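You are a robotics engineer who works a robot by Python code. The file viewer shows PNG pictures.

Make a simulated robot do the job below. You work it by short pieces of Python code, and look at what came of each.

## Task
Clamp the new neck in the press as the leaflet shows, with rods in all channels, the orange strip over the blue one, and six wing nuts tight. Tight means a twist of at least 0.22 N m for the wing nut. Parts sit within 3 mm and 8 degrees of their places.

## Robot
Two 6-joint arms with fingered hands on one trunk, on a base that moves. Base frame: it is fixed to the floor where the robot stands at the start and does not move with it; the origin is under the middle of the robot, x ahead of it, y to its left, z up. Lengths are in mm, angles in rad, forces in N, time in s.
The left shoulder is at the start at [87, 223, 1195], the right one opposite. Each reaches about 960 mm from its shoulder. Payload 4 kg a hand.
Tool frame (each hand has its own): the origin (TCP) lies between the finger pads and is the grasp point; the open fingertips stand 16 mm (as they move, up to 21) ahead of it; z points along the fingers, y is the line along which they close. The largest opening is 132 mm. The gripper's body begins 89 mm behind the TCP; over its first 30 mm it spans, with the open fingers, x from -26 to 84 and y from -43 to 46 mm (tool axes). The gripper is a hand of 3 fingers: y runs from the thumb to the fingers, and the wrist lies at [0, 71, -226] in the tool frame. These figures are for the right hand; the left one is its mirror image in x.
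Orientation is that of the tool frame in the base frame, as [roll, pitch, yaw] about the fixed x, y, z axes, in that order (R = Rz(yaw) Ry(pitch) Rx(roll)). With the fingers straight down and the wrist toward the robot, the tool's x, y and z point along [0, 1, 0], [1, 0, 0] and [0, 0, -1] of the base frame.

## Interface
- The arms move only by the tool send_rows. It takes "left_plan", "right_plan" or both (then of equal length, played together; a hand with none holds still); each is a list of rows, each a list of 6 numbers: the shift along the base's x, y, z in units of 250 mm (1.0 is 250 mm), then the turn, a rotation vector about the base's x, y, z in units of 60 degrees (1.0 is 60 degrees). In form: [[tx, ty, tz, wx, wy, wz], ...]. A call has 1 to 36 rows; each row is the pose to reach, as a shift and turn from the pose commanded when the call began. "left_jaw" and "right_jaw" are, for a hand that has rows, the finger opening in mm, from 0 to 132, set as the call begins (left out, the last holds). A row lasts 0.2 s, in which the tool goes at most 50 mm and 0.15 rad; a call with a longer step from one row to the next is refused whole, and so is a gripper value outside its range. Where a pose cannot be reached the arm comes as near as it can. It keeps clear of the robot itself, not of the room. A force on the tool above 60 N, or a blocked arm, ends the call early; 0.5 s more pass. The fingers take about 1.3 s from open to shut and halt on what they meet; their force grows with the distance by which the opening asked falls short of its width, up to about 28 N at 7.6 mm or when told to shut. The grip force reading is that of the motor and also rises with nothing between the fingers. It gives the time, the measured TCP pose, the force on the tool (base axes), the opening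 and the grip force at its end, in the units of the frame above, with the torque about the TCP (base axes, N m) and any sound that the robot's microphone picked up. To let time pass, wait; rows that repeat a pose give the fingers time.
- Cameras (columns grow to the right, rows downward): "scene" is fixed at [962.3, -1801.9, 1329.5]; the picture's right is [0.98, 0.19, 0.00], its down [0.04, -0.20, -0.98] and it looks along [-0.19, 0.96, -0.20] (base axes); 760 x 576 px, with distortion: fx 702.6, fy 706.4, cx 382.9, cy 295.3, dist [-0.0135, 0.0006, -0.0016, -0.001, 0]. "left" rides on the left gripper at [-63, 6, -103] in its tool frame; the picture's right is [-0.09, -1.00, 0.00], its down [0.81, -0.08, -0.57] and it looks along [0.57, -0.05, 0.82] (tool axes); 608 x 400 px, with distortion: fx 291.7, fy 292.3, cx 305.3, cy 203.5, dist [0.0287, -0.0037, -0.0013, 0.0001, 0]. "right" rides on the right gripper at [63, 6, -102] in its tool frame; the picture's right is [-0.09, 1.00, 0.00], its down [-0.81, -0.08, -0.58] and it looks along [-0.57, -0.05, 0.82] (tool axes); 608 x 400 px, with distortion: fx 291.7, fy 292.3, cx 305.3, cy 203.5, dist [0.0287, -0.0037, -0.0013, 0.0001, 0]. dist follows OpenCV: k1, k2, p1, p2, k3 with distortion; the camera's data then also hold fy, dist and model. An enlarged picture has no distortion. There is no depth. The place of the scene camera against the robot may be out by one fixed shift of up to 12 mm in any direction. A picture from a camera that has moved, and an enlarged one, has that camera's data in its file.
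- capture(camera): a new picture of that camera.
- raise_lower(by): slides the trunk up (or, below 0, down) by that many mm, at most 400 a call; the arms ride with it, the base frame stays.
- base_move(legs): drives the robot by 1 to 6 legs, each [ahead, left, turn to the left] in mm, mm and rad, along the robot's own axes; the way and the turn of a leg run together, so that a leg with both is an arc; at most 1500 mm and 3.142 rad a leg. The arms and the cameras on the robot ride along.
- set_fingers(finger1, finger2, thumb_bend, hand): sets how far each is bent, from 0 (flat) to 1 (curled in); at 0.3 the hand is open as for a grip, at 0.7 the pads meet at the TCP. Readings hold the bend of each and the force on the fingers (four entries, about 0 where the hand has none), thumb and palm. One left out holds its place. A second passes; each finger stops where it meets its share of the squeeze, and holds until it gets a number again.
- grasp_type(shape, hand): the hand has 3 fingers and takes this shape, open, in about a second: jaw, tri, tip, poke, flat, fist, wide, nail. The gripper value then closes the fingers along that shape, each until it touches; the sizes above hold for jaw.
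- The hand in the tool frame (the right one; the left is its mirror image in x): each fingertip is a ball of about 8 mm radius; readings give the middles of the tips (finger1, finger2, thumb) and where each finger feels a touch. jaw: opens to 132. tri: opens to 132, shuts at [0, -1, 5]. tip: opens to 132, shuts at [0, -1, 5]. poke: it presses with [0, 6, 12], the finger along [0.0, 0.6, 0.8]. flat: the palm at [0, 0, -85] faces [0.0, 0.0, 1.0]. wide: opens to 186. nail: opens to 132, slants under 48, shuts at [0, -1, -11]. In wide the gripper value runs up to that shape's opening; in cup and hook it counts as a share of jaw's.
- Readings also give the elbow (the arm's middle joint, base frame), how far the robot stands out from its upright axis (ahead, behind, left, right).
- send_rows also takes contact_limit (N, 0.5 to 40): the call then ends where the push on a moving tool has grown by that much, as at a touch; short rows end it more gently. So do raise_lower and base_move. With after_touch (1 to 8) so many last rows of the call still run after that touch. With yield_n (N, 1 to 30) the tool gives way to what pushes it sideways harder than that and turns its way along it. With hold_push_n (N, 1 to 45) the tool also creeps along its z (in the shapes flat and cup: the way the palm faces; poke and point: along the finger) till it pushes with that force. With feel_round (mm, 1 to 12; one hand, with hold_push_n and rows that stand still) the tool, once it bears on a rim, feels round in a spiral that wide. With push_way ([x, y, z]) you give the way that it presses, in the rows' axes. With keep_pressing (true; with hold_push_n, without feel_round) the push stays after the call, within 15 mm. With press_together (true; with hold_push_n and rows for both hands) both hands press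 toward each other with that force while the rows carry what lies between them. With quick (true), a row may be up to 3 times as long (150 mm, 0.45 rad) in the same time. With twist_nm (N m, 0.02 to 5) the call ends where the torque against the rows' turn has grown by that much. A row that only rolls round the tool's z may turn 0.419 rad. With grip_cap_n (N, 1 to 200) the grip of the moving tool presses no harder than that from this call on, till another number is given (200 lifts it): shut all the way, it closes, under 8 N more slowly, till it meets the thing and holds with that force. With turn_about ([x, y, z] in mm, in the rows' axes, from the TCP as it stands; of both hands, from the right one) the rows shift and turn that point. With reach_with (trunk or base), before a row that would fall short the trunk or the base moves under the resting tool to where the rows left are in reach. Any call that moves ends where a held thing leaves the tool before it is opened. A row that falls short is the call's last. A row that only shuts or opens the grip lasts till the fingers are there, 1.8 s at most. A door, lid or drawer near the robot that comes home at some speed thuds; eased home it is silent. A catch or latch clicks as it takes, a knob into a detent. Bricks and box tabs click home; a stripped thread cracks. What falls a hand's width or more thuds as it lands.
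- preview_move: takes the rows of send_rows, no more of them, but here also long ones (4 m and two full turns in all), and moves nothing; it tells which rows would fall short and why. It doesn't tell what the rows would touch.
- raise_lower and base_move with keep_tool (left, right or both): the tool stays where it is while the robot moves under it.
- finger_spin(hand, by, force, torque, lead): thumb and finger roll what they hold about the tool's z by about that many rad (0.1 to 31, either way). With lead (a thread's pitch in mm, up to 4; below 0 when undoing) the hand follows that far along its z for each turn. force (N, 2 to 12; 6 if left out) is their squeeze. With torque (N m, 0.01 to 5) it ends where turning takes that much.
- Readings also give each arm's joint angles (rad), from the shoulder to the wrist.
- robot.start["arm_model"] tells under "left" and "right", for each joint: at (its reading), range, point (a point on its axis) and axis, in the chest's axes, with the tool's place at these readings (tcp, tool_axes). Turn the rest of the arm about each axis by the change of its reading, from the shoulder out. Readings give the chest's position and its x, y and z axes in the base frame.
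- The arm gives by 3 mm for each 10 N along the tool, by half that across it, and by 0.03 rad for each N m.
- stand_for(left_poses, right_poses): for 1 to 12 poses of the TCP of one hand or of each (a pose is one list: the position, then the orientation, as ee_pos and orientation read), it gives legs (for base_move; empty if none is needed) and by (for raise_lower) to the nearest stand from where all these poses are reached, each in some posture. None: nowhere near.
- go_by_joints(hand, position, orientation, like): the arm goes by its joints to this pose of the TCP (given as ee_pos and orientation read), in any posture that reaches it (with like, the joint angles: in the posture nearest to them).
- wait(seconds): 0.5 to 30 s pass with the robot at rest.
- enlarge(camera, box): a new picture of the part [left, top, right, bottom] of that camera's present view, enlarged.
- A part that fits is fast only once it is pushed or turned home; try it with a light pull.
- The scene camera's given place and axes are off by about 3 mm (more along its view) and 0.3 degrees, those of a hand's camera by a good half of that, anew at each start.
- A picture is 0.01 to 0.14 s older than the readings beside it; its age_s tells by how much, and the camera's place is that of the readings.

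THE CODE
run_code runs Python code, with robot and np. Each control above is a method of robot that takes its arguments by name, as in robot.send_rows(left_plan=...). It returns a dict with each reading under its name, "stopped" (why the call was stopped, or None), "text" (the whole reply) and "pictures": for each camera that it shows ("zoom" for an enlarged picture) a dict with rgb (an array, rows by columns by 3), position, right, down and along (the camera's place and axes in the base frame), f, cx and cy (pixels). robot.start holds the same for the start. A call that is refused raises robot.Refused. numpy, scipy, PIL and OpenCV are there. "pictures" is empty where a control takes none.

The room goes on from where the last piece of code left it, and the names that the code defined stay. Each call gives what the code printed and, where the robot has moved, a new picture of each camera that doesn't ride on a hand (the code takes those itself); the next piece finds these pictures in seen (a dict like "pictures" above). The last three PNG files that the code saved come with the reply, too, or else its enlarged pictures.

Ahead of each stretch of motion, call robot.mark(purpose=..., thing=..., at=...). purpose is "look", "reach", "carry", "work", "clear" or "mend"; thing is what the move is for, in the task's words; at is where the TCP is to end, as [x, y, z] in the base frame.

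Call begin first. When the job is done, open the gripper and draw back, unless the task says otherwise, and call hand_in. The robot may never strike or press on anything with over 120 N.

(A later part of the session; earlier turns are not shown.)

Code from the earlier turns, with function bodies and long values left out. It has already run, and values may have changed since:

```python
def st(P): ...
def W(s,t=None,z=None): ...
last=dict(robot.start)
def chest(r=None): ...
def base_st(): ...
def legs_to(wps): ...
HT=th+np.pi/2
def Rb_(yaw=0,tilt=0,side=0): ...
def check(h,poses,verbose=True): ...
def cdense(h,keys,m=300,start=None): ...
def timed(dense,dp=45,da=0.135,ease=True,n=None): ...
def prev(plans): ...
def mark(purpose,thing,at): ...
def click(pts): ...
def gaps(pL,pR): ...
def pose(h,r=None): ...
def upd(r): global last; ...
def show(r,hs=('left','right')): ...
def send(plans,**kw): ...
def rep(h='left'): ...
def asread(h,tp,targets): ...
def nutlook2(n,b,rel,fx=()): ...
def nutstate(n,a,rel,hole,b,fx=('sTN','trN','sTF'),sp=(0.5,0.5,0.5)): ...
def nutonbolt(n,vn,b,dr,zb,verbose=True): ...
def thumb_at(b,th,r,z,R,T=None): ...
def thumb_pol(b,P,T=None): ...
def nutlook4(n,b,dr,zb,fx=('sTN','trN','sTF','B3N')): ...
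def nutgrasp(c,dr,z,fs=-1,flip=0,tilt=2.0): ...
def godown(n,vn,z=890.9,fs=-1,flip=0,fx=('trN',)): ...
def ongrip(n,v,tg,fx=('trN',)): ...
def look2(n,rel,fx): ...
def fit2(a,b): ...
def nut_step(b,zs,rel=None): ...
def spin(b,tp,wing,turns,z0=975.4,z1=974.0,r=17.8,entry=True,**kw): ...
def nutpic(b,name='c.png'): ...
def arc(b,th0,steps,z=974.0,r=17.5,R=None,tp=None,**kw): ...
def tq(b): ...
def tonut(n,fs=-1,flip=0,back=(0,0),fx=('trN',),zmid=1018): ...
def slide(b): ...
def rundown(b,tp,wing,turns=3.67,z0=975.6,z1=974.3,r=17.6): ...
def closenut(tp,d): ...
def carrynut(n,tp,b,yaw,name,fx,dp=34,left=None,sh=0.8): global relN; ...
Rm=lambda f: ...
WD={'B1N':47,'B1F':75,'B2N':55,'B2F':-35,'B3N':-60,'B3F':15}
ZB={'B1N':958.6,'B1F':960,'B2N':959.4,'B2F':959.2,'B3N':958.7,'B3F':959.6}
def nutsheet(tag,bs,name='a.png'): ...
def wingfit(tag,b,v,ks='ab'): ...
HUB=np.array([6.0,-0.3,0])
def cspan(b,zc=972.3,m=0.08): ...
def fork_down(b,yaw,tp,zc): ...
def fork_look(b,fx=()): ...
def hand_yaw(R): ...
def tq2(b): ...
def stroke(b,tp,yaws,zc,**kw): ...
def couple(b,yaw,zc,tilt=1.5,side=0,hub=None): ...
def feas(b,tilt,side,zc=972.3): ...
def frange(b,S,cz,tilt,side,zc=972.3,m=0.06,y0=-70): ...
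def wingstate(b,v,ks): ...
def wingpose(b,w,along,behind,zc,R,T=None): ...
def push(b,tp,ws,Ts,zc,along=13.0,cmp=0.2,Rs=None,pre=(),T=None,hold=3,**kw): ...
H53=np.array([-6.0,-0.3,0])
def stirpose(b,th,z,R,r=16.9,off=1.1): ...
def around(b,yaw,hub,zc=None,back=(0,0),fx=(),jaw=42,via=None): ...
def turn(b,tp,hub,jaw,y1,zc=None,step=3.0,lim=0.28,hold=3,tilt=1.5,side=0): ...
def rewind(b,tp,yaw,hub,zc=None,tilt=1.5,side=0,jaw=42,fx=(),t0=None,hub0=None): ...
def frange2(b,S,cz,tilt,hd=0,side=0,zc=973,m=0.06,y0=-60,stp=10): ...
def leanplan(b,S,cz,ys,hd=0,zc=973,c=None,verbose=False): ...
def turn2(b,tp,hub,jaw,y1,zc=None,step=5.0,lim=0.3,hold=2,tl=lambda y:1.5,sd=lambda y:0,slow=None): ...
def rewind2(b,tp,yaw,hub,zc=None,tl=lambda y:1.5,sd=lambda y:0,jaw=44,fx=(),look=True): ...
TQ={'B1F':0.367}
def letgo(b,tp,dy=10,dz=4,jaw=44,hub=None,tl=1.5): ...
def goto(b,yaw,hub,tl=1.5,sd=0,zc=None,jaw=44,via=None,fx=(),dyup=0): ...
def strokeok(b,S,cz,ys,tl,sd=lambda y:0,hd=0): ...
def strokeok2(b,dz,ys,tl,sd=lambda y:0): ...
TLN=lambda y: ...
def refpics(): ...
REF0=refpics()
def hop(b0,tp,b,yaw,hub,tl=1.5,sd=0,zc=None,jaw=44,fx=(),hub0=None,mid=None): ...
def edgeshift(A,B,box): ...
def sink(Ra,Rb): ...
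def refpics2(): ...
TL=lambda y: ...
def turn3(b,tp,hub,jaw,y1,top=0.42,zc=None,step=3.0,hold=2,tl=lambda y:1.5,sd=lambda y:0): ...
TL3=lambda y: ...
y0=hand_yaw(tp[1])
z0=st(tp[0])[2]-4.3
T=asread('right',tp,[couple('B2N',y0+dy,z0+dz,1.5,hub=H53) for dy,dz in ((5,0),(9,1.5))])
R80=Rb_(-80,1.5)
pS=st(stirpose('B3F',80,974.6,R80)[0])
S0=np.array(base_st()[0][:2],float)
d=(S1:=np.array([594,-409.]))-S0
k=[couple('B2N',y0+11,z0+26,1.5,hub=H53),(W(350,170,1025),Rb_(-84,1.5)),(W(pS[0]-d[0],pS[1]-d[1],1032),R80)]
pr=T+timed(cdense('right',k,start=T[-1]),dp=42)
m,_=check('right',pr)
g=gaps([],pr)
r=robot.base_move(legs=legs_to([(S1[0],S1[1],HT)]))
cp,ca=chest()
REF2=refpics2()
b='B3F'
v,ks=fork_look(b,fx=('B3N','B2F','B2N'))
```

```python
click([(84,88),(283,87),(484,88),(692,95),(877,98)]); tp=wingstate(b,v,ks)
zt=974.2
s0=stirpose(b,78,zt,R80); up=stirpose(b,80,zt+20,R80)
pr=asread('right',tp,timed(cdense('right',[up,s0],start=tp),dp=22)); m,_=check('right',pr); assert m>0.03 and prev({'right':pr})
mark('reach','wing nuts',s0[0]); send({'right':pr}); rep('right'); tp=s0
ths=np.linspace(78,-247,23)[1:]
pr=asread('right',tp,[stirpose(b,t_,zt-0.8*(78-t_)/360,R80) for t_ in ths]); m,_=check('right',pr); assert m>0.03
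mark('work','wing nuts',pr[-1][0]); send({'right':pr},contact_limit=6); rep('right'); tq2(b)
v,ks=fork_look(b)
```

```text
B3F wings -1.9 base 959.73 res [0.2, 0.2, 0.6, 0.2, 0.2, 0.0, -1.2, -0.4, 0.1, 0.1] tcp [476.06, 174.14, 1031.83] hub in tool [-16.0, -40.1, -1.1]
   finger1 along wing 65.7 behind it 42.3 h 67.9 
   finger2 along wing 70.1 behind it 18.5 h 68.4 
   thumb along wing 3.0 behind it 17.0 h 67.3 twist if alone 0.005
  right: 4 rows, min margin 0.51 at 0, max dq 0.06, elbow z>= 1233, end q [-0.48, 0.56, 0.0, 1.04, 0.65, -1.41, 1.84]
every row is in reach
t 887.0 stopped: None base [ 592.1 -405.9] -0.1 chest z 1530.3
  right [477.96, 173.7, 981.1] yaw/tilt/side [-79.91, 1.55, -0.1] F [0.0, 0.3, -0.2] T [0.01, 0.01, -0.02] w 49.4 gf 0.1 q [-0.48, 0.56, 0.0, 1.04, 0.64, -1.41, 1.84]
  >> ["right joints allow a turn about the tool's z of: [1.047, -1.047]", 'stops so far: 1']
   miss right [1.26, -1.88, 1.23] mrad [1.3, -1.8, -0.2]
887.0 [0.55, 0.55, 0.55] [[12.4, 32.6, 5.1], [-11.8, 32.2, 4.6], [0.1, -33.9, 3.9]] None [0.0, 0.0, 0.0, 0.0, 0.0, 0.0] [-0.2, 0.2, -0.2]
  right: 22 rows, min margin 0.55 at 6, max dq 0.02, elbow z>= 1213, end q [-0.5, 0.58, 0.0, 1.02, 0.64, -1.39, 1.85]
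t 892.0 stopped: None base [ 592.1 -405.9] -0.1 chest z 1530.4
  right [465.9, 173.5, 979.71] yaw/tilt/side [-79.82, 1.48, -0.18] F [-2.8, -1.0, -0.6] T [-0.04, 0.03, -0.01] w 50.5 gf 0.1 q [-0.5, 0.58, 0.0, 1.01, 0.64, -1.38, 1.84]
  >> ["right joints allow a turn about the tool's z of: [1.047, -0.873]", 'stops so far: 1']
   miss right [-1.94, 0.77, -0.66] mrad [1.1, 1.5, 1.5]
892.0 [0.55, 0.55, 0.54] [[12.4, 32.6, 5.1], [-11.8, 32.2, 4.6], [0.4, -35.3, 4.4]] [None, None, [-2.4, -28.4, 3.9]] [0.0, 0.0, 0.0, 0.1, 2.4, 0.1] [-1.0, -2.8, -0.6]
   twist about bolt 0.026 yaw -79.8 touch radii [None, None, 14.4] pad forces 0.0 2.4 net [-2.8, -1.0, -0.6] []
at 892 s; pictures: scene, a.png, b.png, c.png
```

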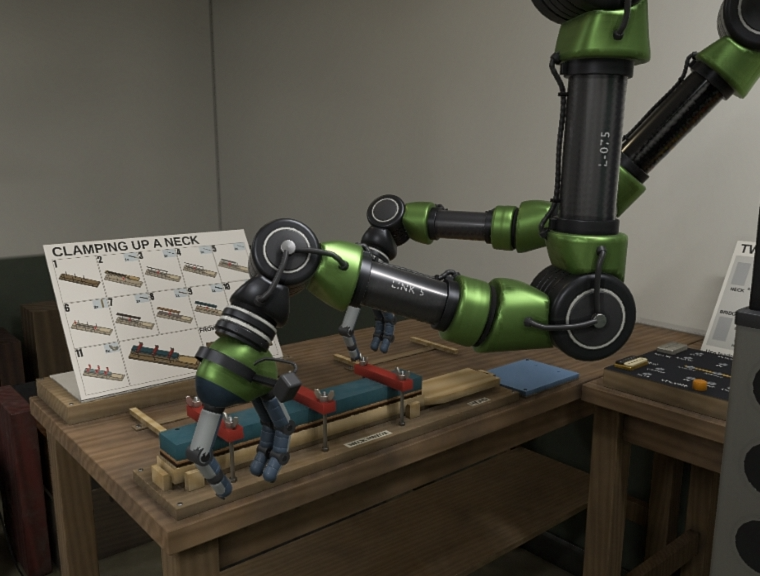

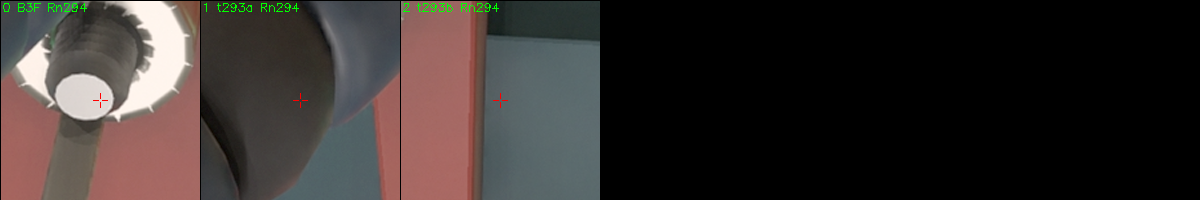

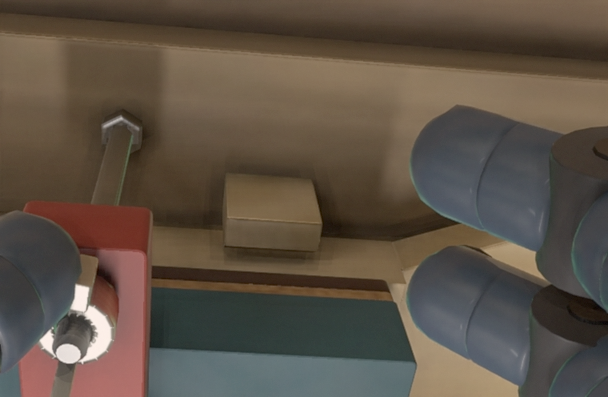

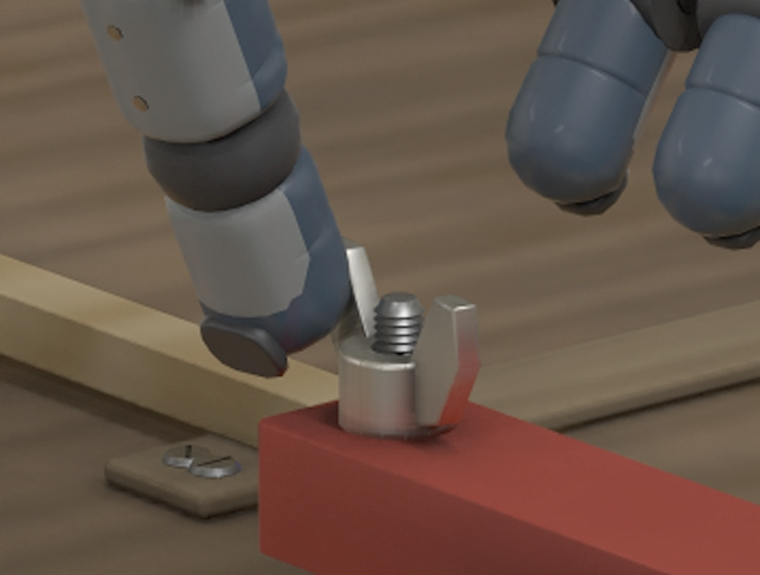

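```python
tp=stirpose(b,-247,zt-0.72,R80)
ths=np.linspace(-247,-375,10)[1:]
pr=asread('right',tp,[stirpose(b,t_,zt-0.8*(78-t_)/360,R80) for t_ in ths]); m,_=check('right',pr); assert m>0.03
mark('work','wing nuts',pr[-1][0]); send({'right':pr},contact_limit=6); rep('right'); tq2(b); print(thumb_pol(b) if 'thumb_pol' in globals() else '')
WD[b]=-48.; ZB[b]=958.65
v,ks=fork_look(b)
```

```text
right: 9 rows, min margin 0.56 at 8, max dq 0.02, elbow z>= 1217, end q [-0.48, 0.48, 0.0, 1.17, 0.64, -1.44, 1.86]
t 894.9 stopped: stopped in row 9 (right hand): the force on the tool changed by as much as was asked; the commanded pose now lies on the row's line, as far along as the tool got base [ 592.2 -406. ] -0.1 chest z 1530.3
  right [490.63, 160.73, 981.54] yaw/tilt/side [-80.47, 1.47, -0.33] F [1.3, 0.9, -0.4] T [-0.01, 0.02, -0.02] w 48.5 gf 0.1 q [-0.48, 0.5, 0.0, 1.15, 0.64, -1.44, 1.86]
  >> ["right joints allow a turn about the tool's z of: [1.047, -1.396]", 'stops so far: 1', "stopped in row 9 (right hand): the force on the tool changed by as much as was asked; the commanded pose now lies on the row's line, as far along as the tool got"]
   miss right [1.8, 7.16, 2.11] mrad [2.7, 0.5, -11.3]
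894.9 [0.55, 0.55, 0.56] [[12.4, 32.6, 5.1], [-11.8, 32.2, 4.6], [0.6, -32.6, 5.0]] [None, None, [-7.5, -40.8, 2.3]] [0.0, 0.0, 0.0, 0.0, 0.8, 0.0] [0.1, 1.6, -0.4]
   twist about bolt 0.015 yaw -80.5 touch radii [None, None, 13.6] pad forces 0.0 0.8 net [1.3, 0.9, -0.4] []
Traceback (most recent call last):
  File "code540", line 4, in <module>
    mark('work','wing nuts',pr[-1][0]); send({'right':pr},contact_limit=6); rep('right'); tq2(b); print(thumb_pol(b) if 'thumb_pol' in globals() else '')
                                                                                                        ~~~~~~~~~^^^
TypeError: thumb_pol() missing 1 required positional argument: 'P'
at 895 s; pictures: scene
```

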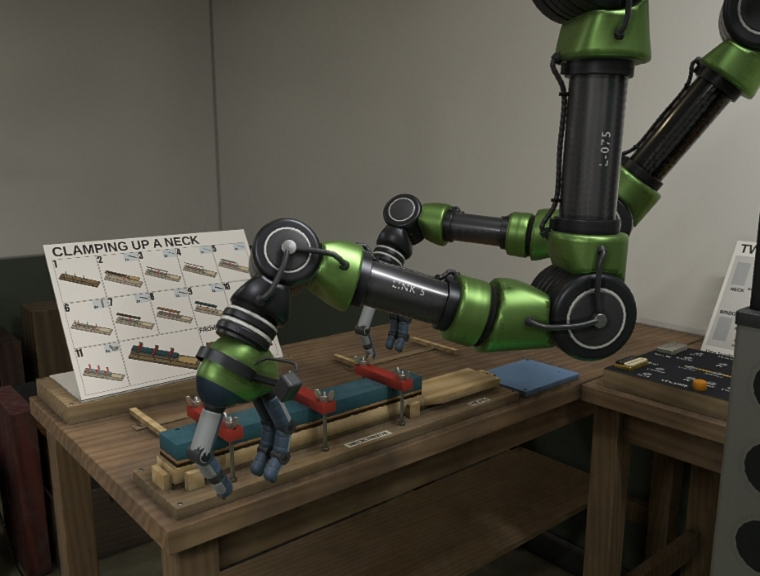

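```python
WD[b]=-28.; ZB[b]=958.7
v=nutsheet('u2',['B3F','B3N','B2F','B2N']); nutpic(b,'c.png');
```

```text
at 895 s; pictures: a.png, c.png
```

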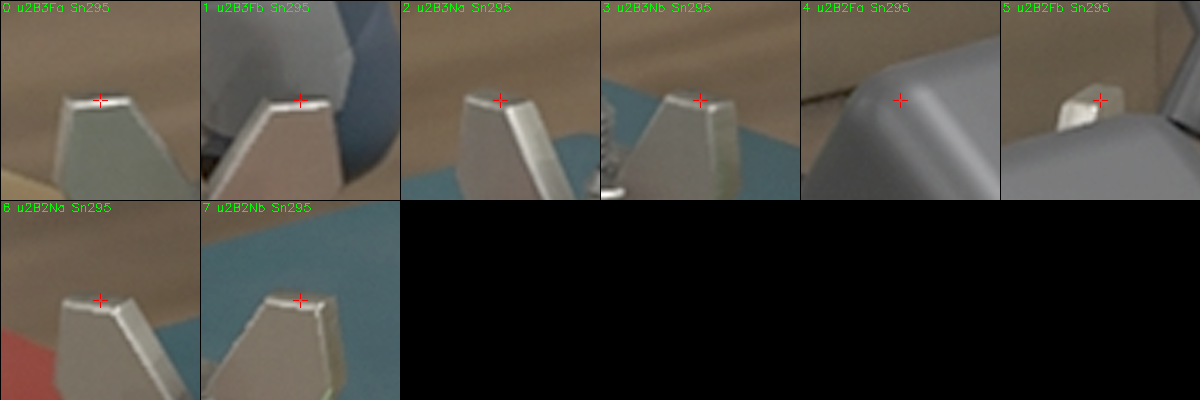

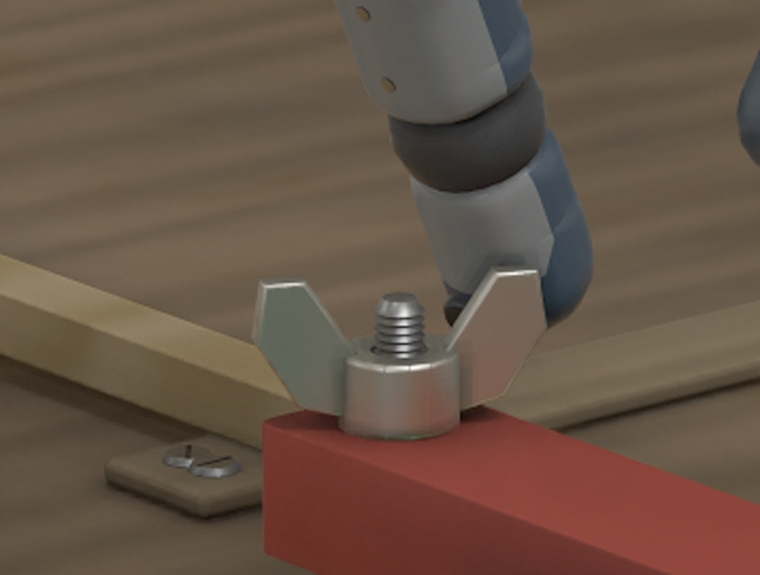

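```python
p0=st(pose('right')[0]); R0=pose('right')[1]
yaw=WD[b]-90+49; zc=ZB[b]+14.4; tgt=couple(b,yaw,zc,hub=H53)
k=[(W(p0+[3,4,6]),R0),(W(p0[0]+0,p0[1]+4,1000),R0),couple(b,yaw,zc+22,hub=H53),tgt]
pr=timed(cdense('right',k),dp=24); m,_=check('right',pr); print([st(x[0]).round().tolist() for x in pr]); assert m>0.03 and prev({'right':pr})
mark('reach','wing nuts',tgt[0]); send({'right':pr},right_jaw=44); rep('right'); v,ks=fork_look(b)
```

```text
right: 6 rows, min margin 0.52 at 3, max dq 0.09, elbow z>= 1222, end q [-0.55, 0.64, 0.0, 0.91, 0.67, -1.43, 1.7]
[[493.0, 165.0, 992.0], [478.0, 163.0, 1000.0], [457.0, 160.0, 1000.0], [437.0, 157.0, 999.0], [437.0, 157.0, 984.0], [437.0, 157.0, 977.0]]
every row is in reach
t 896.7 stopped: None base [ 592.1 -405.9] -0.1 chest z 1530.3
  right [437.37, 156.75, 975.37] yaw/tilt/side [-68.59, 1.61, 0.25] F [0.1, -0.2, -0.1] T [-0.03, 0.0, 0.02] w 43.7 gf 0.1 q [-0.56, 0.64, 0.0, 0.91, 0.66, -1.44, 1.7]
  >> ["right joints allow a turn about the tool's z of: [1.047, -0.698]", 'stops so far: 1']
   miss right [0.18, -0.66, -2.04] mrad [-3.4, -3.4, 7.0]
896.7 [0.57, 0.57, 0.57] [[11.3, 30.4, 4.8], [-12.3, 29.9, 5.2], [0.3, -30.9, 3.9]] None [0.0, 0.0, 0.0, 0.1, 0.0, 0.0] [0.2, 0.0, -0.1]
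at 897 s; pictures: scene, a.png, b.png, c.png
```

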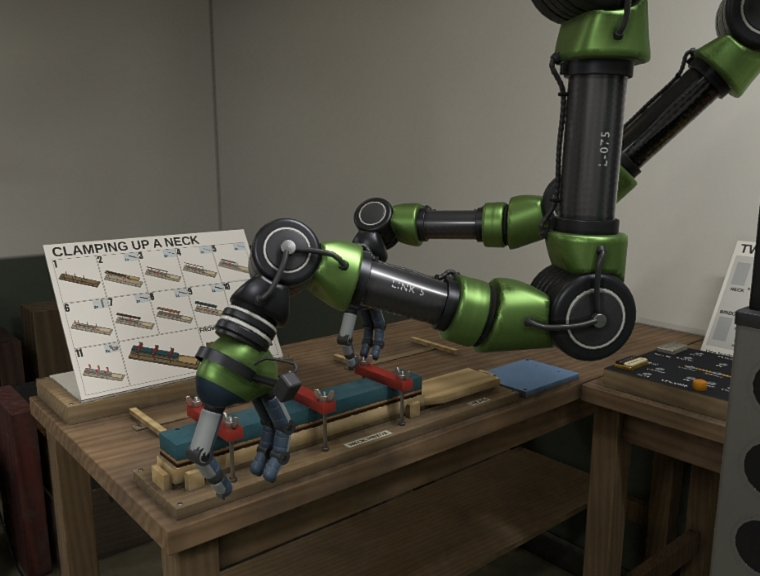

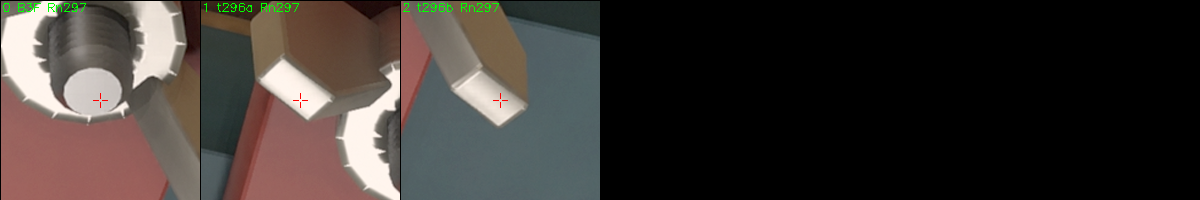

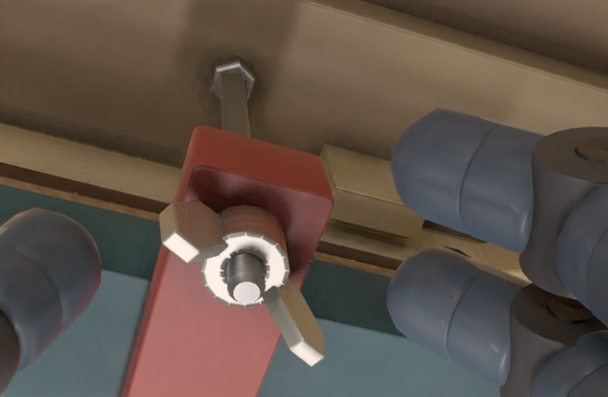

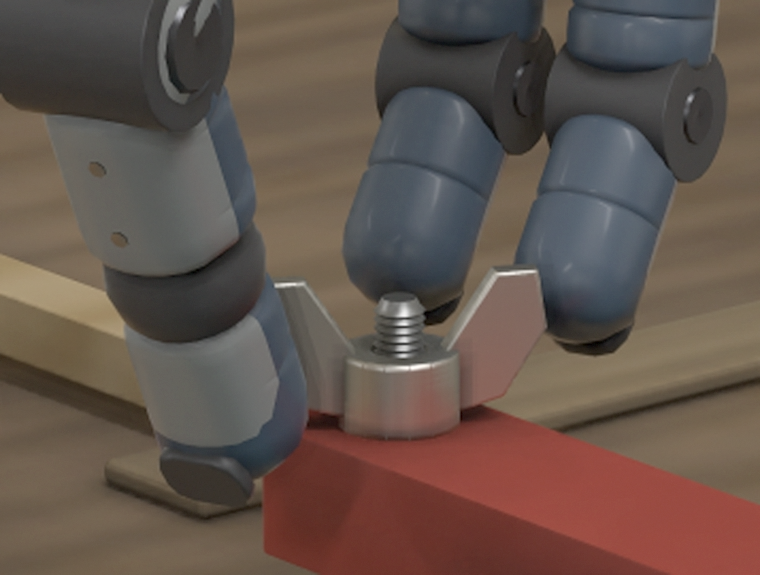

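```python
click([(93,91),(295,88),(489,96)]); tp=wingstate(b,v,ks)
tp,T=turn3(b,tp,H53,6,-130,top=0.42,step=5)
TL3=lambda y: float(np.interp(y,[-30,10],[1.5,6]))
if last['stopped'] is None:
    ZB[b]=958.5; v,ks=rewind2(b,tp,WD[b]+180-90+18,HUB,tl=TL3)
```

```text
B3F wings -29.6 base 958.74 res [0.3, 0.1, -0.0, -0.2, -0.2, 0.2] tcp [438.04, 156.29, 975.5] hub in tool [-4.6, -0.6, 0.0]
   finger1 along wing 7.2 behind it 34.2 h 12.8 
   finger2 along wing 25.3 behind it 19.0 h 12.5 
   thumb along wing 22.8 behind it 20.3 h 12.0 twist if alone 0.005
t 897.8 stopped: None base [ 592.1 -405.9] -0.1 chest z 1530.3
  right [436.46, 157.32, 975.03] yaw/tilt/side [-68.42, 1.29, -0.17] F [-3.2, -1.5, -0.2] T [0.0, 0.0, 0.11] w 11.7 gf 24.2 q [-0.55, 0.64, 0.0, 0.91, 0.67, -1.43, 1.7]
  >> ["right joints allow a turn about the tool's z of: [1.047, -0.698]", 'stops so far: 1']
   miss right [-0.01, -0.52, -1.44] mrad [1.0, 4.1, 3.0]
897.8 [0.69, 0.66, 0.66] [[12.4, 9.5, 4.0], [-12.2, 15.0, 4.6], [0.7, -14.3, 4.2]] [None, [-14.6, 10.4, 5.3], [4.1, -8.1, 4.2]] [0.0, 2.8, 0.0, 0.0, 5.1, 0.0] [-0.8, -3.5, -0.2]
   start twist 0.11
  right: 15 rows, min margin 0.15 at 12, max dq 0.11, elbow z>= 1210, end q [-0.63, 0.45, 0.0, 1.21, 0.18, -1.01, 2.85]
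t 901.0 stopped: None base [ 592.1 -405.9] -0.1 chest z 1531.0
  right [442.56, 157.29, 976.03] yaw/tilt/side [-129.45, 1.19, 0.01] F [-5.0, 0.4, 0.2] T [-0.0, 0.02, 0.16] w 8.6 gf 10.9 q [-0.62, 0.45, 0.0, 1.22, 0.19, -1.01, 2.84]
  >> ["right joints allow a turn about the tool's z of: [0.0, -1.745]", 'stops so far: 1']
   miss right [0.08, 1.14, 1.0] mrad [-1.2, 3.3, 6.9]
901.0 [0.72, 0.67, 0.68] [[12.3, 5.7, 2.0], [-12.0, 13.5, 6.2], [0.2, -12.3, 2.6]] [None, [-14.3, 8.2, 5.0], [3.2, -6.5, 3.8]] [0.1, 6.3, 0.0, 0.0, 11.4, 0.1] [-3.4, -3.7, 0.2]
   twist about bolt 0.189 yaw -129.5 touch radii [None, 10.8, 12.1] pad forces 0.1 11.4 net [-5.0, 0.4, 0.2] []
   all pads [0.1, 6.3, 0.0, 0.0, 11.4, 0.1]
  row 17 out of reach [443.9 153.  977.3]
  row 18 out of reach [444.3 153.6 977.4]
  row 19 out of reach [444.5 153.8 977.4]
  right: 20 rows, min margin -9.00 at 17, max dq 0.17, elbow z>= 1212, end q [-0.6, 0.97, 0.0, 0.29, 0.38, -1.76, 0.65]
Traceback (most recent call last):
  File "code46", line 14, in gaps
    g.append(gap(qL,qR))
             ~~~^^^^^^^
  File "code44", line 10, in gap
    A=body('left',qL,cpca);B=body('right',qR,cpca)
                             ~~~~^^^^^^^^^^^^^^^^^
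  File "code44", line 3, in body
    cp,ca=cpca or chest(); p,R,E,Wr=fk(h,q); S=SH[h]; sg=1 if h=='right' else -1
                                    ~~^^^^^
  File "code12", line 9, in fk
    R1=Rz(sg*q[0])@Ry(-q[1]); E=SH[h]+R1@UA
             ~^^^
TypeError: 'NoneType' object is not subscriptable
at 901 s; pictures: scene, b.png, c.png
```

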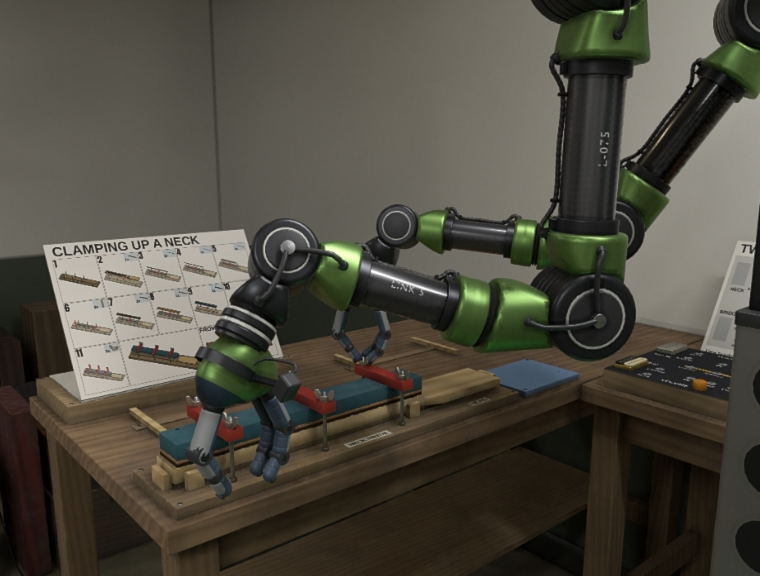

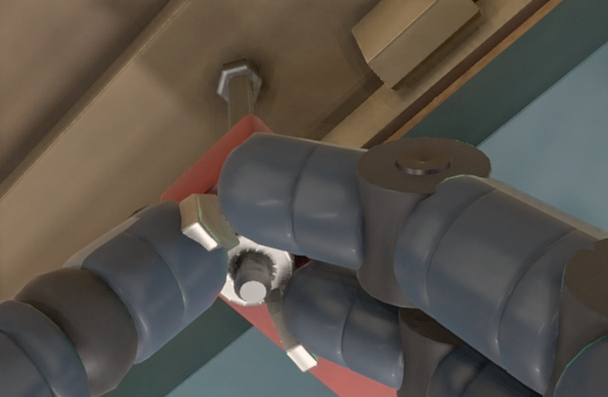

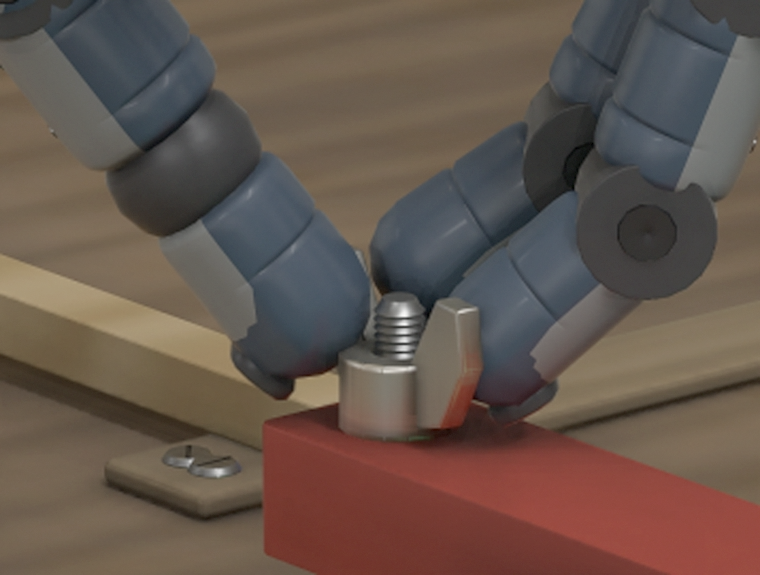

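```python
WD[b]=82.0; cp,ca=chest(); print(cp,ca)
for t1,s1 in ((6,0),(7.5,0),(7,-3),(7.5,-3)):
    tl_=lambda y: float(np.interp(y,[-40,5],[1.5,t1])); sd_=lambda y: float(np.interp(y,[-40,5],[0,s1]))
    print(t1,s1,strokeok2('B3F',0,[-30,-10,0,5,10],tl_,sd_)[1:])
    D=[couple(b,y,973.5,tl_(y),sd_(y),hub=HUB) for y in np.linspace(-125,9,20)]
    print(prev({'right':asread('right',tp,D)}))
```

```text
[1226.1 -856.7 1531. ] [[-0.8 -0.6 -0. ]
 [ 0.6 -0.8 -0. ]
 [-0.  -0.   1. ]]
6 0 [(-10, 0.19, 0.5, 241), (0, 0.17, 0.45, 238), (5, 0.16, 0.44, 237), (10, 0.17, 0.38, 237)]
every row is in reach
True
7.5 0 [(-10, 0.18, 0.56, 239), (0, 0.15, 0.54, 235), (5, 0.13, 0.54, 233), (10, 0.13, 0.51, 232)]
every row is in reach
True
7 -3 [(-10, 0.17, 0.61, 237), (0, 0.13, 0.6, 236), (5, 0.12, 0.59, 236), (10, 0.11, 0.55, 237)]
every row is in reach
True
7.5 -3 [(-10, 0.17, 0.63, 236), (0, 0.13, 0.62, 234), (5, 0.11, 0.62, 233), (10, 0.11, 0.58, 235)]
every row is in reach
True
at 901 s; pictures: scene
```

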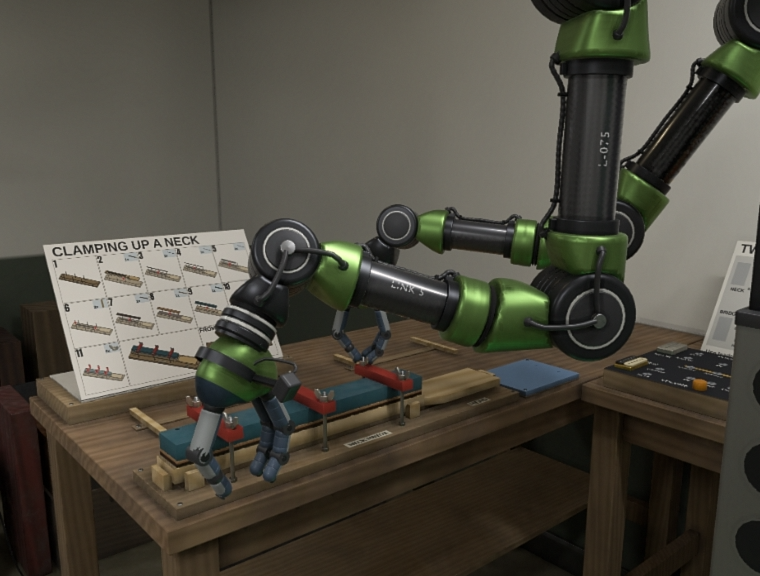

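```python
TL3=lambda y: float(np.interp(y,[-40,5],[1.5,6.5])); SD3=lambda y: float(np.interp(y,[-40,5],[0,-2]))
ZB[b]=958.5; v,ks=rewind2(b,tp,WD[b]-90+18,HUB,tl=TL3,sd=SD3)
```

```text
right: 20 rows, min margin 0.15 at 18, max dq 0.17, elbow z>= 1212, end q [-0.6, 0.9, 0.0, 0.44, 0.27, -1.86, 0.43]
  arm gap 206 at 0
every row is in reach
t 905.9 stopped: None base [ 592.1 -405.9] -0.1 chest z 1530.5
  right [444.08, 152.95, 977.3] yaw/tilt/side [9.45, 5.93, -2.01] F [0.6, -0.7, 1.9] T [-0.06, -0.02, 0.0] w 42.4 gf 0.1 q [-0.61, 0.89, 0.0, 0.45, 0.28, -1.87, 0.44]
  >> ["right joints allow a turn about the tool's z of: [2.443, -0.349]", 'stops so far: 1']
   miss right [-0.6, -0.73, 0.08] mrad [-4.5, -0.5, -9.7]
905.9 [0.57, 0.57, 0.57] [[11.7, 29.1, 5.3], [-12.4, 29.5, 5.2], [0.0, -31.4, 3.5]] [None, None, [-1.8, -32.9, 14.7]] [0.0, 0.0, 0.0, 0.0, 2.1, 0.0] [0.9, 0.0, 1.9]
at 906 s; pictures: scene, a.png, b.png, c.png
```

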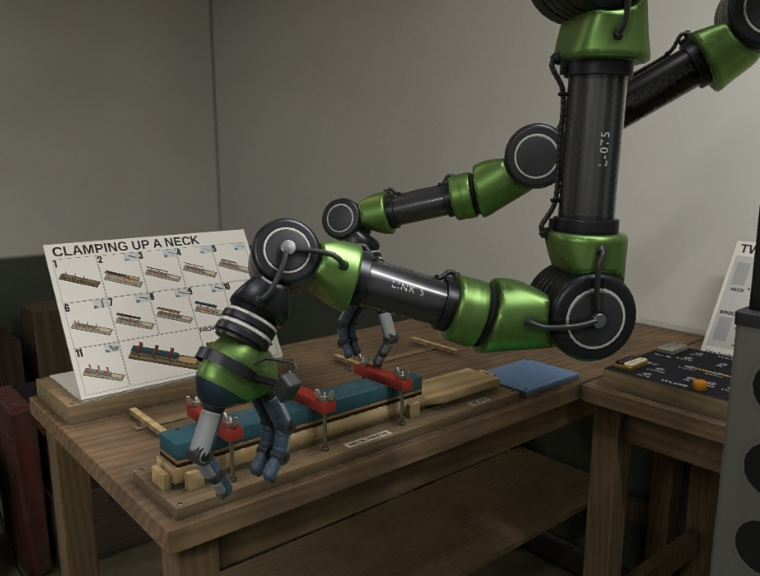

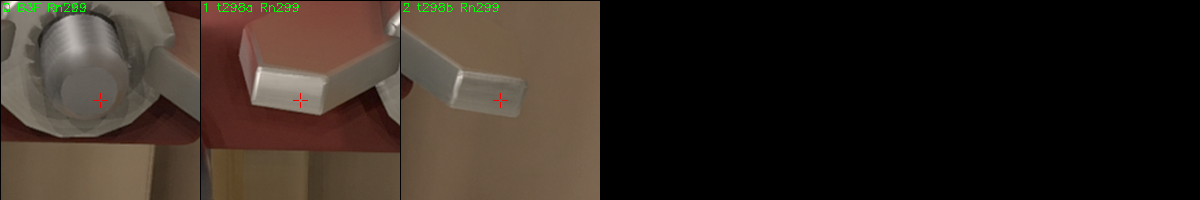

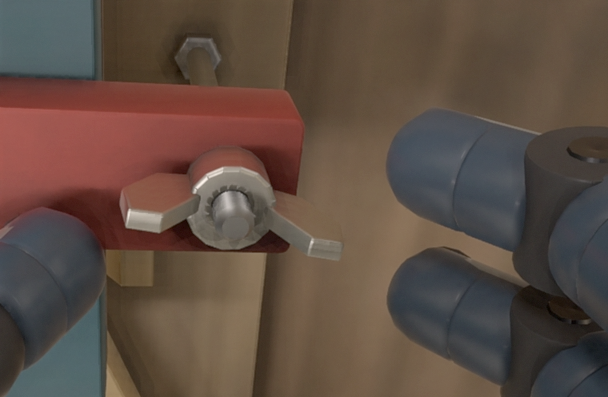

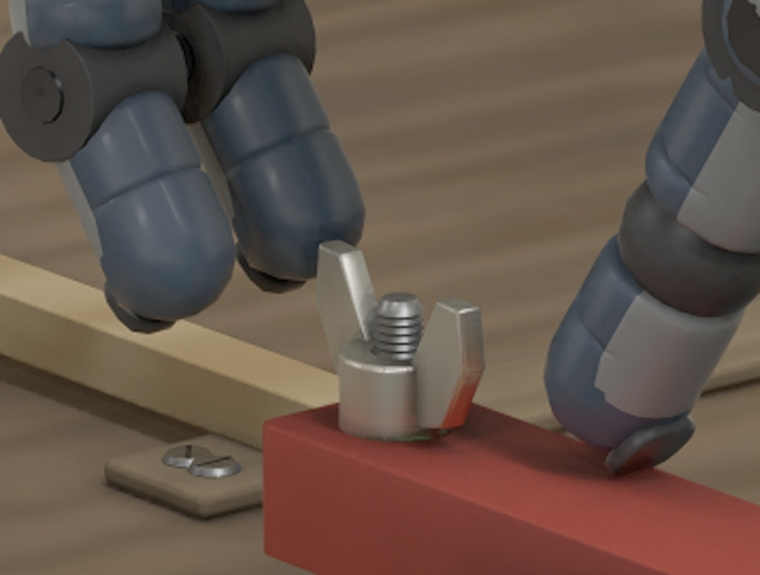

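```python
click([(89,94),(289,91),(488,95)]); tp=wingstate(b,v,ks)
tp,T=turn3(b,tp,HUB,13,-85,top=0.35,zc=973.2,step=3,tl=TL3,sd=SD3)
```

```text
B3F wings 81.3 base 958.45 res [0.1, 0.1, 0.1, 0.1, -0.0, -0.1] tcp [444.42, 153.73, 977.58] hub in tool [5.5, -1.1, 0.1]
   finger1 along wing 27.0 behind it 15.6 h 17.3 
   finger2 along wing 35.0 behind it -7.2 h 16.6 
   thumb along wing 26.6 behind it 14.4 h 12.4 twist if alone 0.009
t 907.1 stopped: None base [ 592.1 -405.9] -0.1 chest z 1530.4
  right [446.46, 150.67, 976.93] yaw/tilt/side [9.47, 6.66, -1.95] F [1.8, -1.8, -0.7] T [0.04, 0.01, 0.06] w 13.4 gf 13.5 q [-0.61, 0.85, 0.0, 0.53, 0.28, -1.89, 0.45]
  >> ["right joints allow a turn about the tool's z of: [2.443, -3.491]", 'stops so far: 1']
   miss right [1.54, -1.14, -0.09] mrad [3.6, -0.8, 0.2]
907.1 [0.7, 0.74, 0.68] [[11.5, 8.8, 1.7], [-11.4, 2.3, 0.0], [0.1, -7.5, -1.4]] [[6.9, 7.6, 8.5], None, [4.4, -5.4, 7.0]] [9.2, 0.0, 0.0, 0.0, 9.8, 0.0] [2.5, 0.3, -0.7]
   start twist 0.06
  right: 34 rows, min margin 0.12 at 0, max dq 0.05, elbow z>= 1226, end q [-0.57, 0.53, 0.0, 1.1, 0.6, -1.32, 1.99]
t 914.2 stopped: stopped in row 26 (right hand): the torque grew by the amount asked; the commanded pose is now the measured one base [ 592.1 -405.9] -0.1 chest z 1530.4
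  right [442.36, 146.72, 980.04] yaw/tilt/side [-59.29, 1.84, -0.22] F [-2.7, 1.1, 0.4] T [-0.01, -0.02, 0.14] w 8.7 gf 0.8 q [-0.56, 0.63, 0.0, 0.94, 0.66, -1.55, 1.58]
  >> ["right joints allow a turn about the tool's z of: [1.222, -0.698]", 'stops so far: 1', 'stopped in row 26 (right hand): the torque grew by the amount asked; the commanded pose is now the measured one']
   miss right [1.28, 2.86, 2.9] mrad [5.5, -1.5, 448.7]
914.2 [0.7, 0.66, 0.68] [[11.9, 8.5, 3.8], [-12.4, 14.0, 5.7], [-0.1, -13.0, 4.5]] [[6.1, 10.4, 5.5], None, [7.9, -12.1, 4.6]] [8.0, 0.1, 0.0, 0.0, 6.0, 0.0] [-2.5, -1.4, 0.4]
   twist about bolt 0.130 yaw -59.3 touch radii [10.8, None, 11.9] pad forces 8.0 6.0 net [-2.7, 1.1, 0.4] []
   all pads [8.0, 0.1, 0.0, 0.0, 6.0, 0.0]
at 914 s; pictures: scene, b.png, c.png
```

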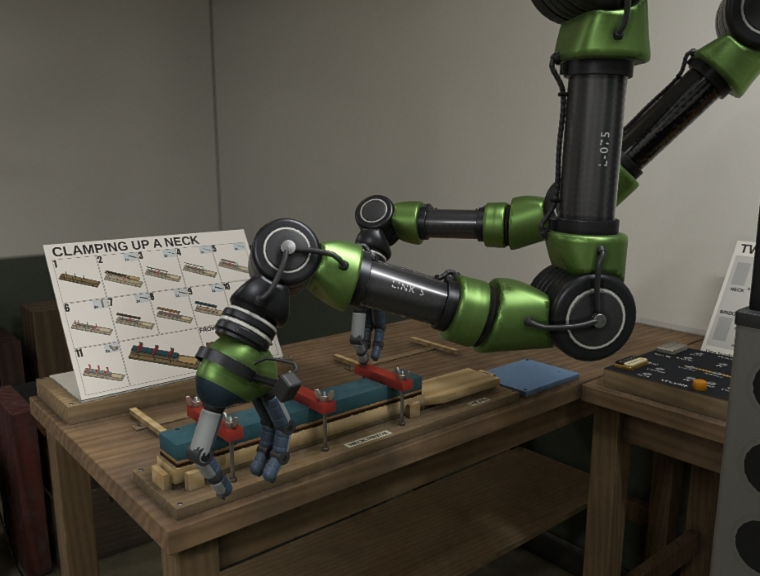

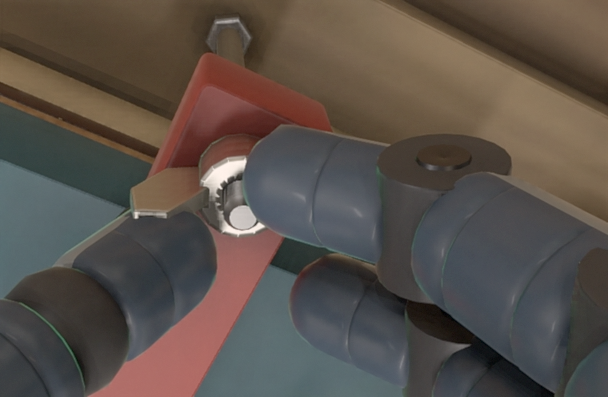

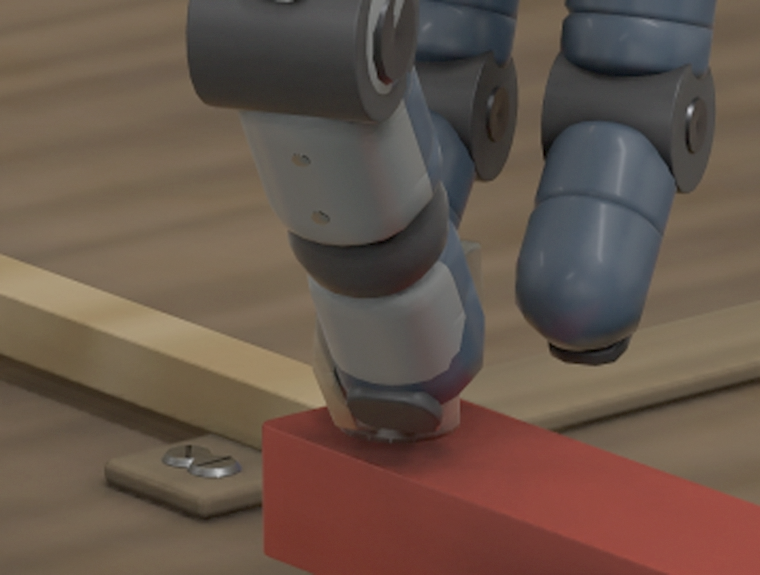

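```python
tp,T=turn3(b,tp,HUB,None,-82,top=0.46,zc=972.3,step=2,tl=TL3,sd=SD3)
```

```text
start twist 0.14
  right: 14 rows, min margin 0.48 at 0, max dq 0.03, elbow z>= 1229, end q [-0.57, 0.54, 0.0, 1.08, 0.61, -1.34, 1.95]
t 918.0 stopped: None base [ 592.1 -405.9] -0.1 chest z 1530.5
  right [439.45, 146.74, 979.75] yaw/tilt/side [-81.25, 1.93, -0.48] F [-1.0, 0.4, 3.1] T [0.06, -0.04, 0.36] w 9.3 gf 0.2 q [-0.57, 0.54, 0.0, 1.08, 0.61, -1.35, 1.94]
  >> ["right joints allow a turn about the tool's z of: [0.873, -1.047]", 'stops so far: 1']
   miss right [-0.7, 0.88, 0.61] mrad [4.7, -0.9, 13.3]
918.0 [0.7, 0.67, 0.67] [[11.9, 8.5, 3.8], [-11.6, 13.8, 5.1], [-0.1, -13.0, 4.5]] [[5.5, 9.8, 6.0], None, [6.3, -13.2, 3.1]] [18.4, 0.1, 0.1, 0.1, 15.6, 0.1] [-0.9, -0.5, 3.1]
   twist about bolt 0.355 yaw -81.2 touch radii [9.5, None, 13.6] pad forces 18.4 15.6 net [-1.0, 0.4, 3.1] []
   all pads [18.4, 0.1, 0.1, 0.1, 15.6, 0.1]
at 918 s; pictures: scene, b.png, c.png
```

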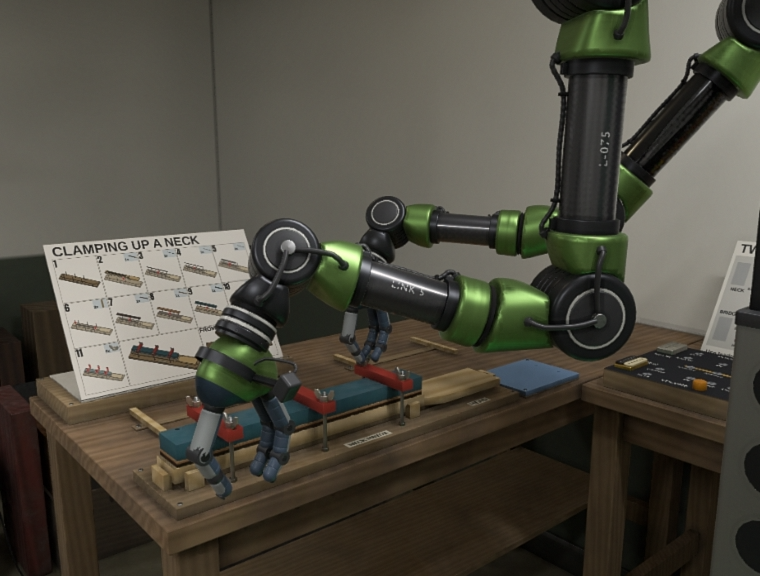

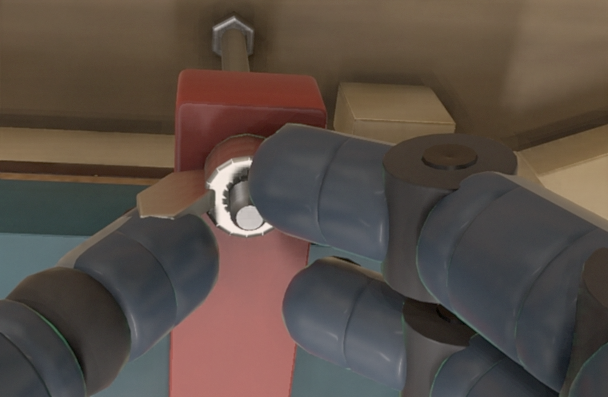

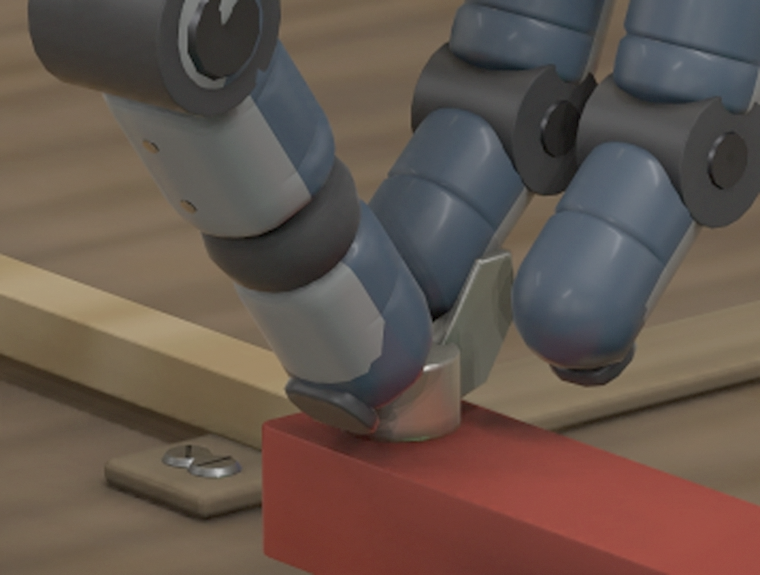

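```python
TQ[b]=T; WD[b]=9.; ZB[b]=958.3
tp=letgo(b,tp)
r=robot.raise_lower(by=55); upd(r); show(r); cp,ca=chest()
b='B3N'
TLB=lambda y: float(np.interp(y,[-20,20],[1.5,-3.5]))
print(strokeok2(b,0,[-30,-10,0,10,22],TLB))
yaw=WD[b]+180-90+17; zc=ZB[b]+15.4; tgt=couple(b,yaw,zc,TLB(yaw),hub=HUB)
k=[(W(444,85,1020),Rb_(-50,1.5)),couple(b,-22,zc+22,1.5,hub=HUB),couple(b,-3,zc+6,TLB(-3),hub=HUB),tgt]
pr=timed(cdense('right',k),dp=30); m,_=check('right',pr); print([st(x[0]).round().tolist() for x in pr]); assert m>0.03 and prev({'right':pr})
mark('reach','wing nuts',tgt[0]); send({'right':pr},right_jaw=44); rep('right'); v,ks=fork_look(b)
```

```text
t 919.1 stopped: None base [ 592.1 -405.9] -0.1 chest z 1530.4
  right [440.73, 145.58, 982.31] yaw/tilt/side [-71.91, 2.04, -0.34] F [-0.2, 0.1, 0.2] T [-0.02, -0.01, 0.01] w 44.8 gf 0.0 q [-0.56, 0.57, 0.0, 1.03, 0.64, -1.44, 1.79]
  >> ["right joints allow a turn about the tool's z of: [1.047, -0.873]", 'stops so far: 1']
   miss right [0.27, -1.44, -1.45] mrad [-1.8, -2.7, -11.6]
919.1 [0.56, 0.57, 0.56] [[10.7, 30.8, 5.4], [-12.0, 28.9, 5.2], [-0.2, -31.2, 4.6]] None [0.0, 0.1, 0.1, 0.0, 0.0, 0.0] [-0.2, -0.1, 0.2]
t 920.5 stopped: None base [ 592.1 -405.9] -0.1 chest z 1582.9
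  left [27.83, -153.38, 1045.12] yaw/tilt/side [-82.09, 1.65, 0.15] F [0.0, -0.2, -0.7] T [0.0, -0.04, 0.0] w 36.3 gf 0.1 q [0.99, -0.11, 0.0, 1.99, -0.43, -1.36, -2.45]
  right [440.26, 147.17, 1038.21] yaw/tilt/side [-71.95, 2.06, -0.24] F [0.5, -0.1, -0.1] T [0.01, -0.01, 0.01] w 44.3 gf 0.1 q [-0.56, 0.58, 0.0, 1.04, 0.64, -1.45, 1.79]
  >> ['stops so far: 1']
[(-30, 0.25, 1.04, 197), (-10, 0.11, 0.89, 194), (0, 0.06, 0.78, 194), (10, 0.03, 0.66, 194), (22, 0.04, 0.47, 198)]
  right: 14 rows, min margin 0.02 at 11, max dq 0.14, elbow z>= 1265, end q [-0.72, 0.77, 0.0, 0.49, 0.26, -1.97, 0.37]
[[441.0, 132.0, 1034.0], [443.0, 109.0, 1028.0], [444.0, 91.0, 1022.0], [444.0, 76.0, 1017.0], [444.0, 62.0, 1012.0], [444.0, 51.0, 1007.0], [444.0, 46.0, 1001.0], [445.0, 46.0, 995.0], [445.0, 47.0, 988.0], [445.0, 48.0, 984.0], [445.0, 49.0, 981.0], [445.0, 49.0, 979.0], [444.0, 50.0, 978.0], [444.0, 50.0, 978.0]]
Traceback (most recent call last):
  File "code548", line 9, in <module>
    pr=timed(cdense('right',k),dp=30); m,_=check('right',pr); print([st(x[0]).round().tolist() for x in pr]); assert m>0.03 and prev({'right':pr})
                                                                                                                     ^^^^^^^^^^^^^^^^^^^^^^^^^^^^^
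AssertionError
at 920 s; pictures: scene
```

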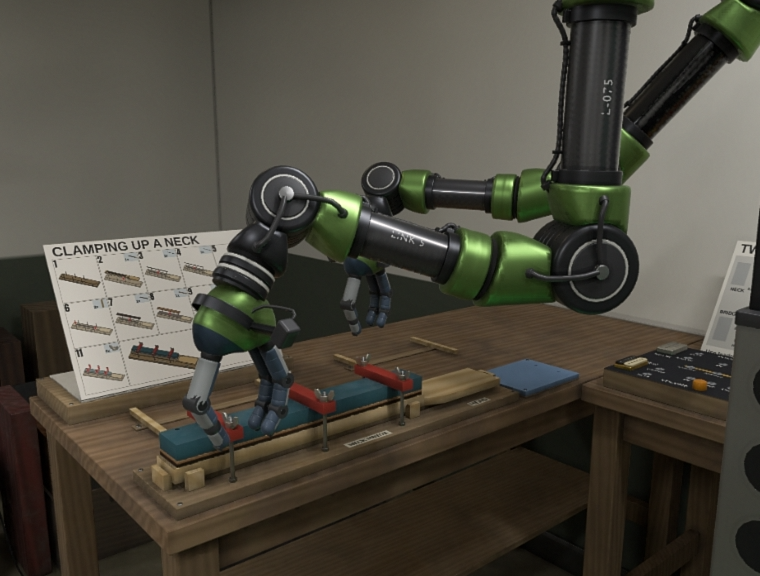

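```python
for t1,s1,ya in ((-3.5,0,8),(-3.5,2,8),(-3,3,10),(-2,4,10),(-4,1.5,10)):
    tl_=lambda y: float(np.interp(y,[-25,ya],[1.5,t1])); sd_=lambda y: float(np.interp(y,[-25,ya],[0,s1]))
    print(t1,s1,ya,strokeok2(b,0,[-30,-10,0,10,16,21],tl_,sd_)[1:])
```

```text
-3.5 0 8 [(-10, 0.11, 0.87, 195), (0, 0.06, 0.74, 196), (10, 0.04, 0.59, 198), (16, 0.04, 0.53, 198), (21, 0.04, 0.48, 198)]
-3.5 2 8 [(-10, 0.11, 0.85, 195), (0, 0.06, 0.7, 195), (10, 0.05, 0.54, 198), (16, 0.05, 0.48, 198), (21, 0.06, 0.43, 198)]
-3 3 10 [(-10, 0.11, 0.85, 194), (0, 0.06, 0.71, 194), (10, 0.05, 0.54, 196), (16, 0.05, 0.49, 195), (21, 0.05, 0.44, 195)]
-2 4 10 [(-10, 0.11, 0.85, 193), (0, 0.06, 0.72, 192), (10, 0.05, 0.57, 192), (16, 0.04, 0.53, 191), (21, 0.04, 0.5, 190)]
-4 1.5 10 [(-10, 0.11, 0.85, 195), (0, 0.06, 0.71, 196), (10, 0.05, 0.52, 200), (16, 0.06, 0.45, 200), (21, 0.07, 0.39, 199)]
at 920 s; pictures: none, as the robot has not moved
```

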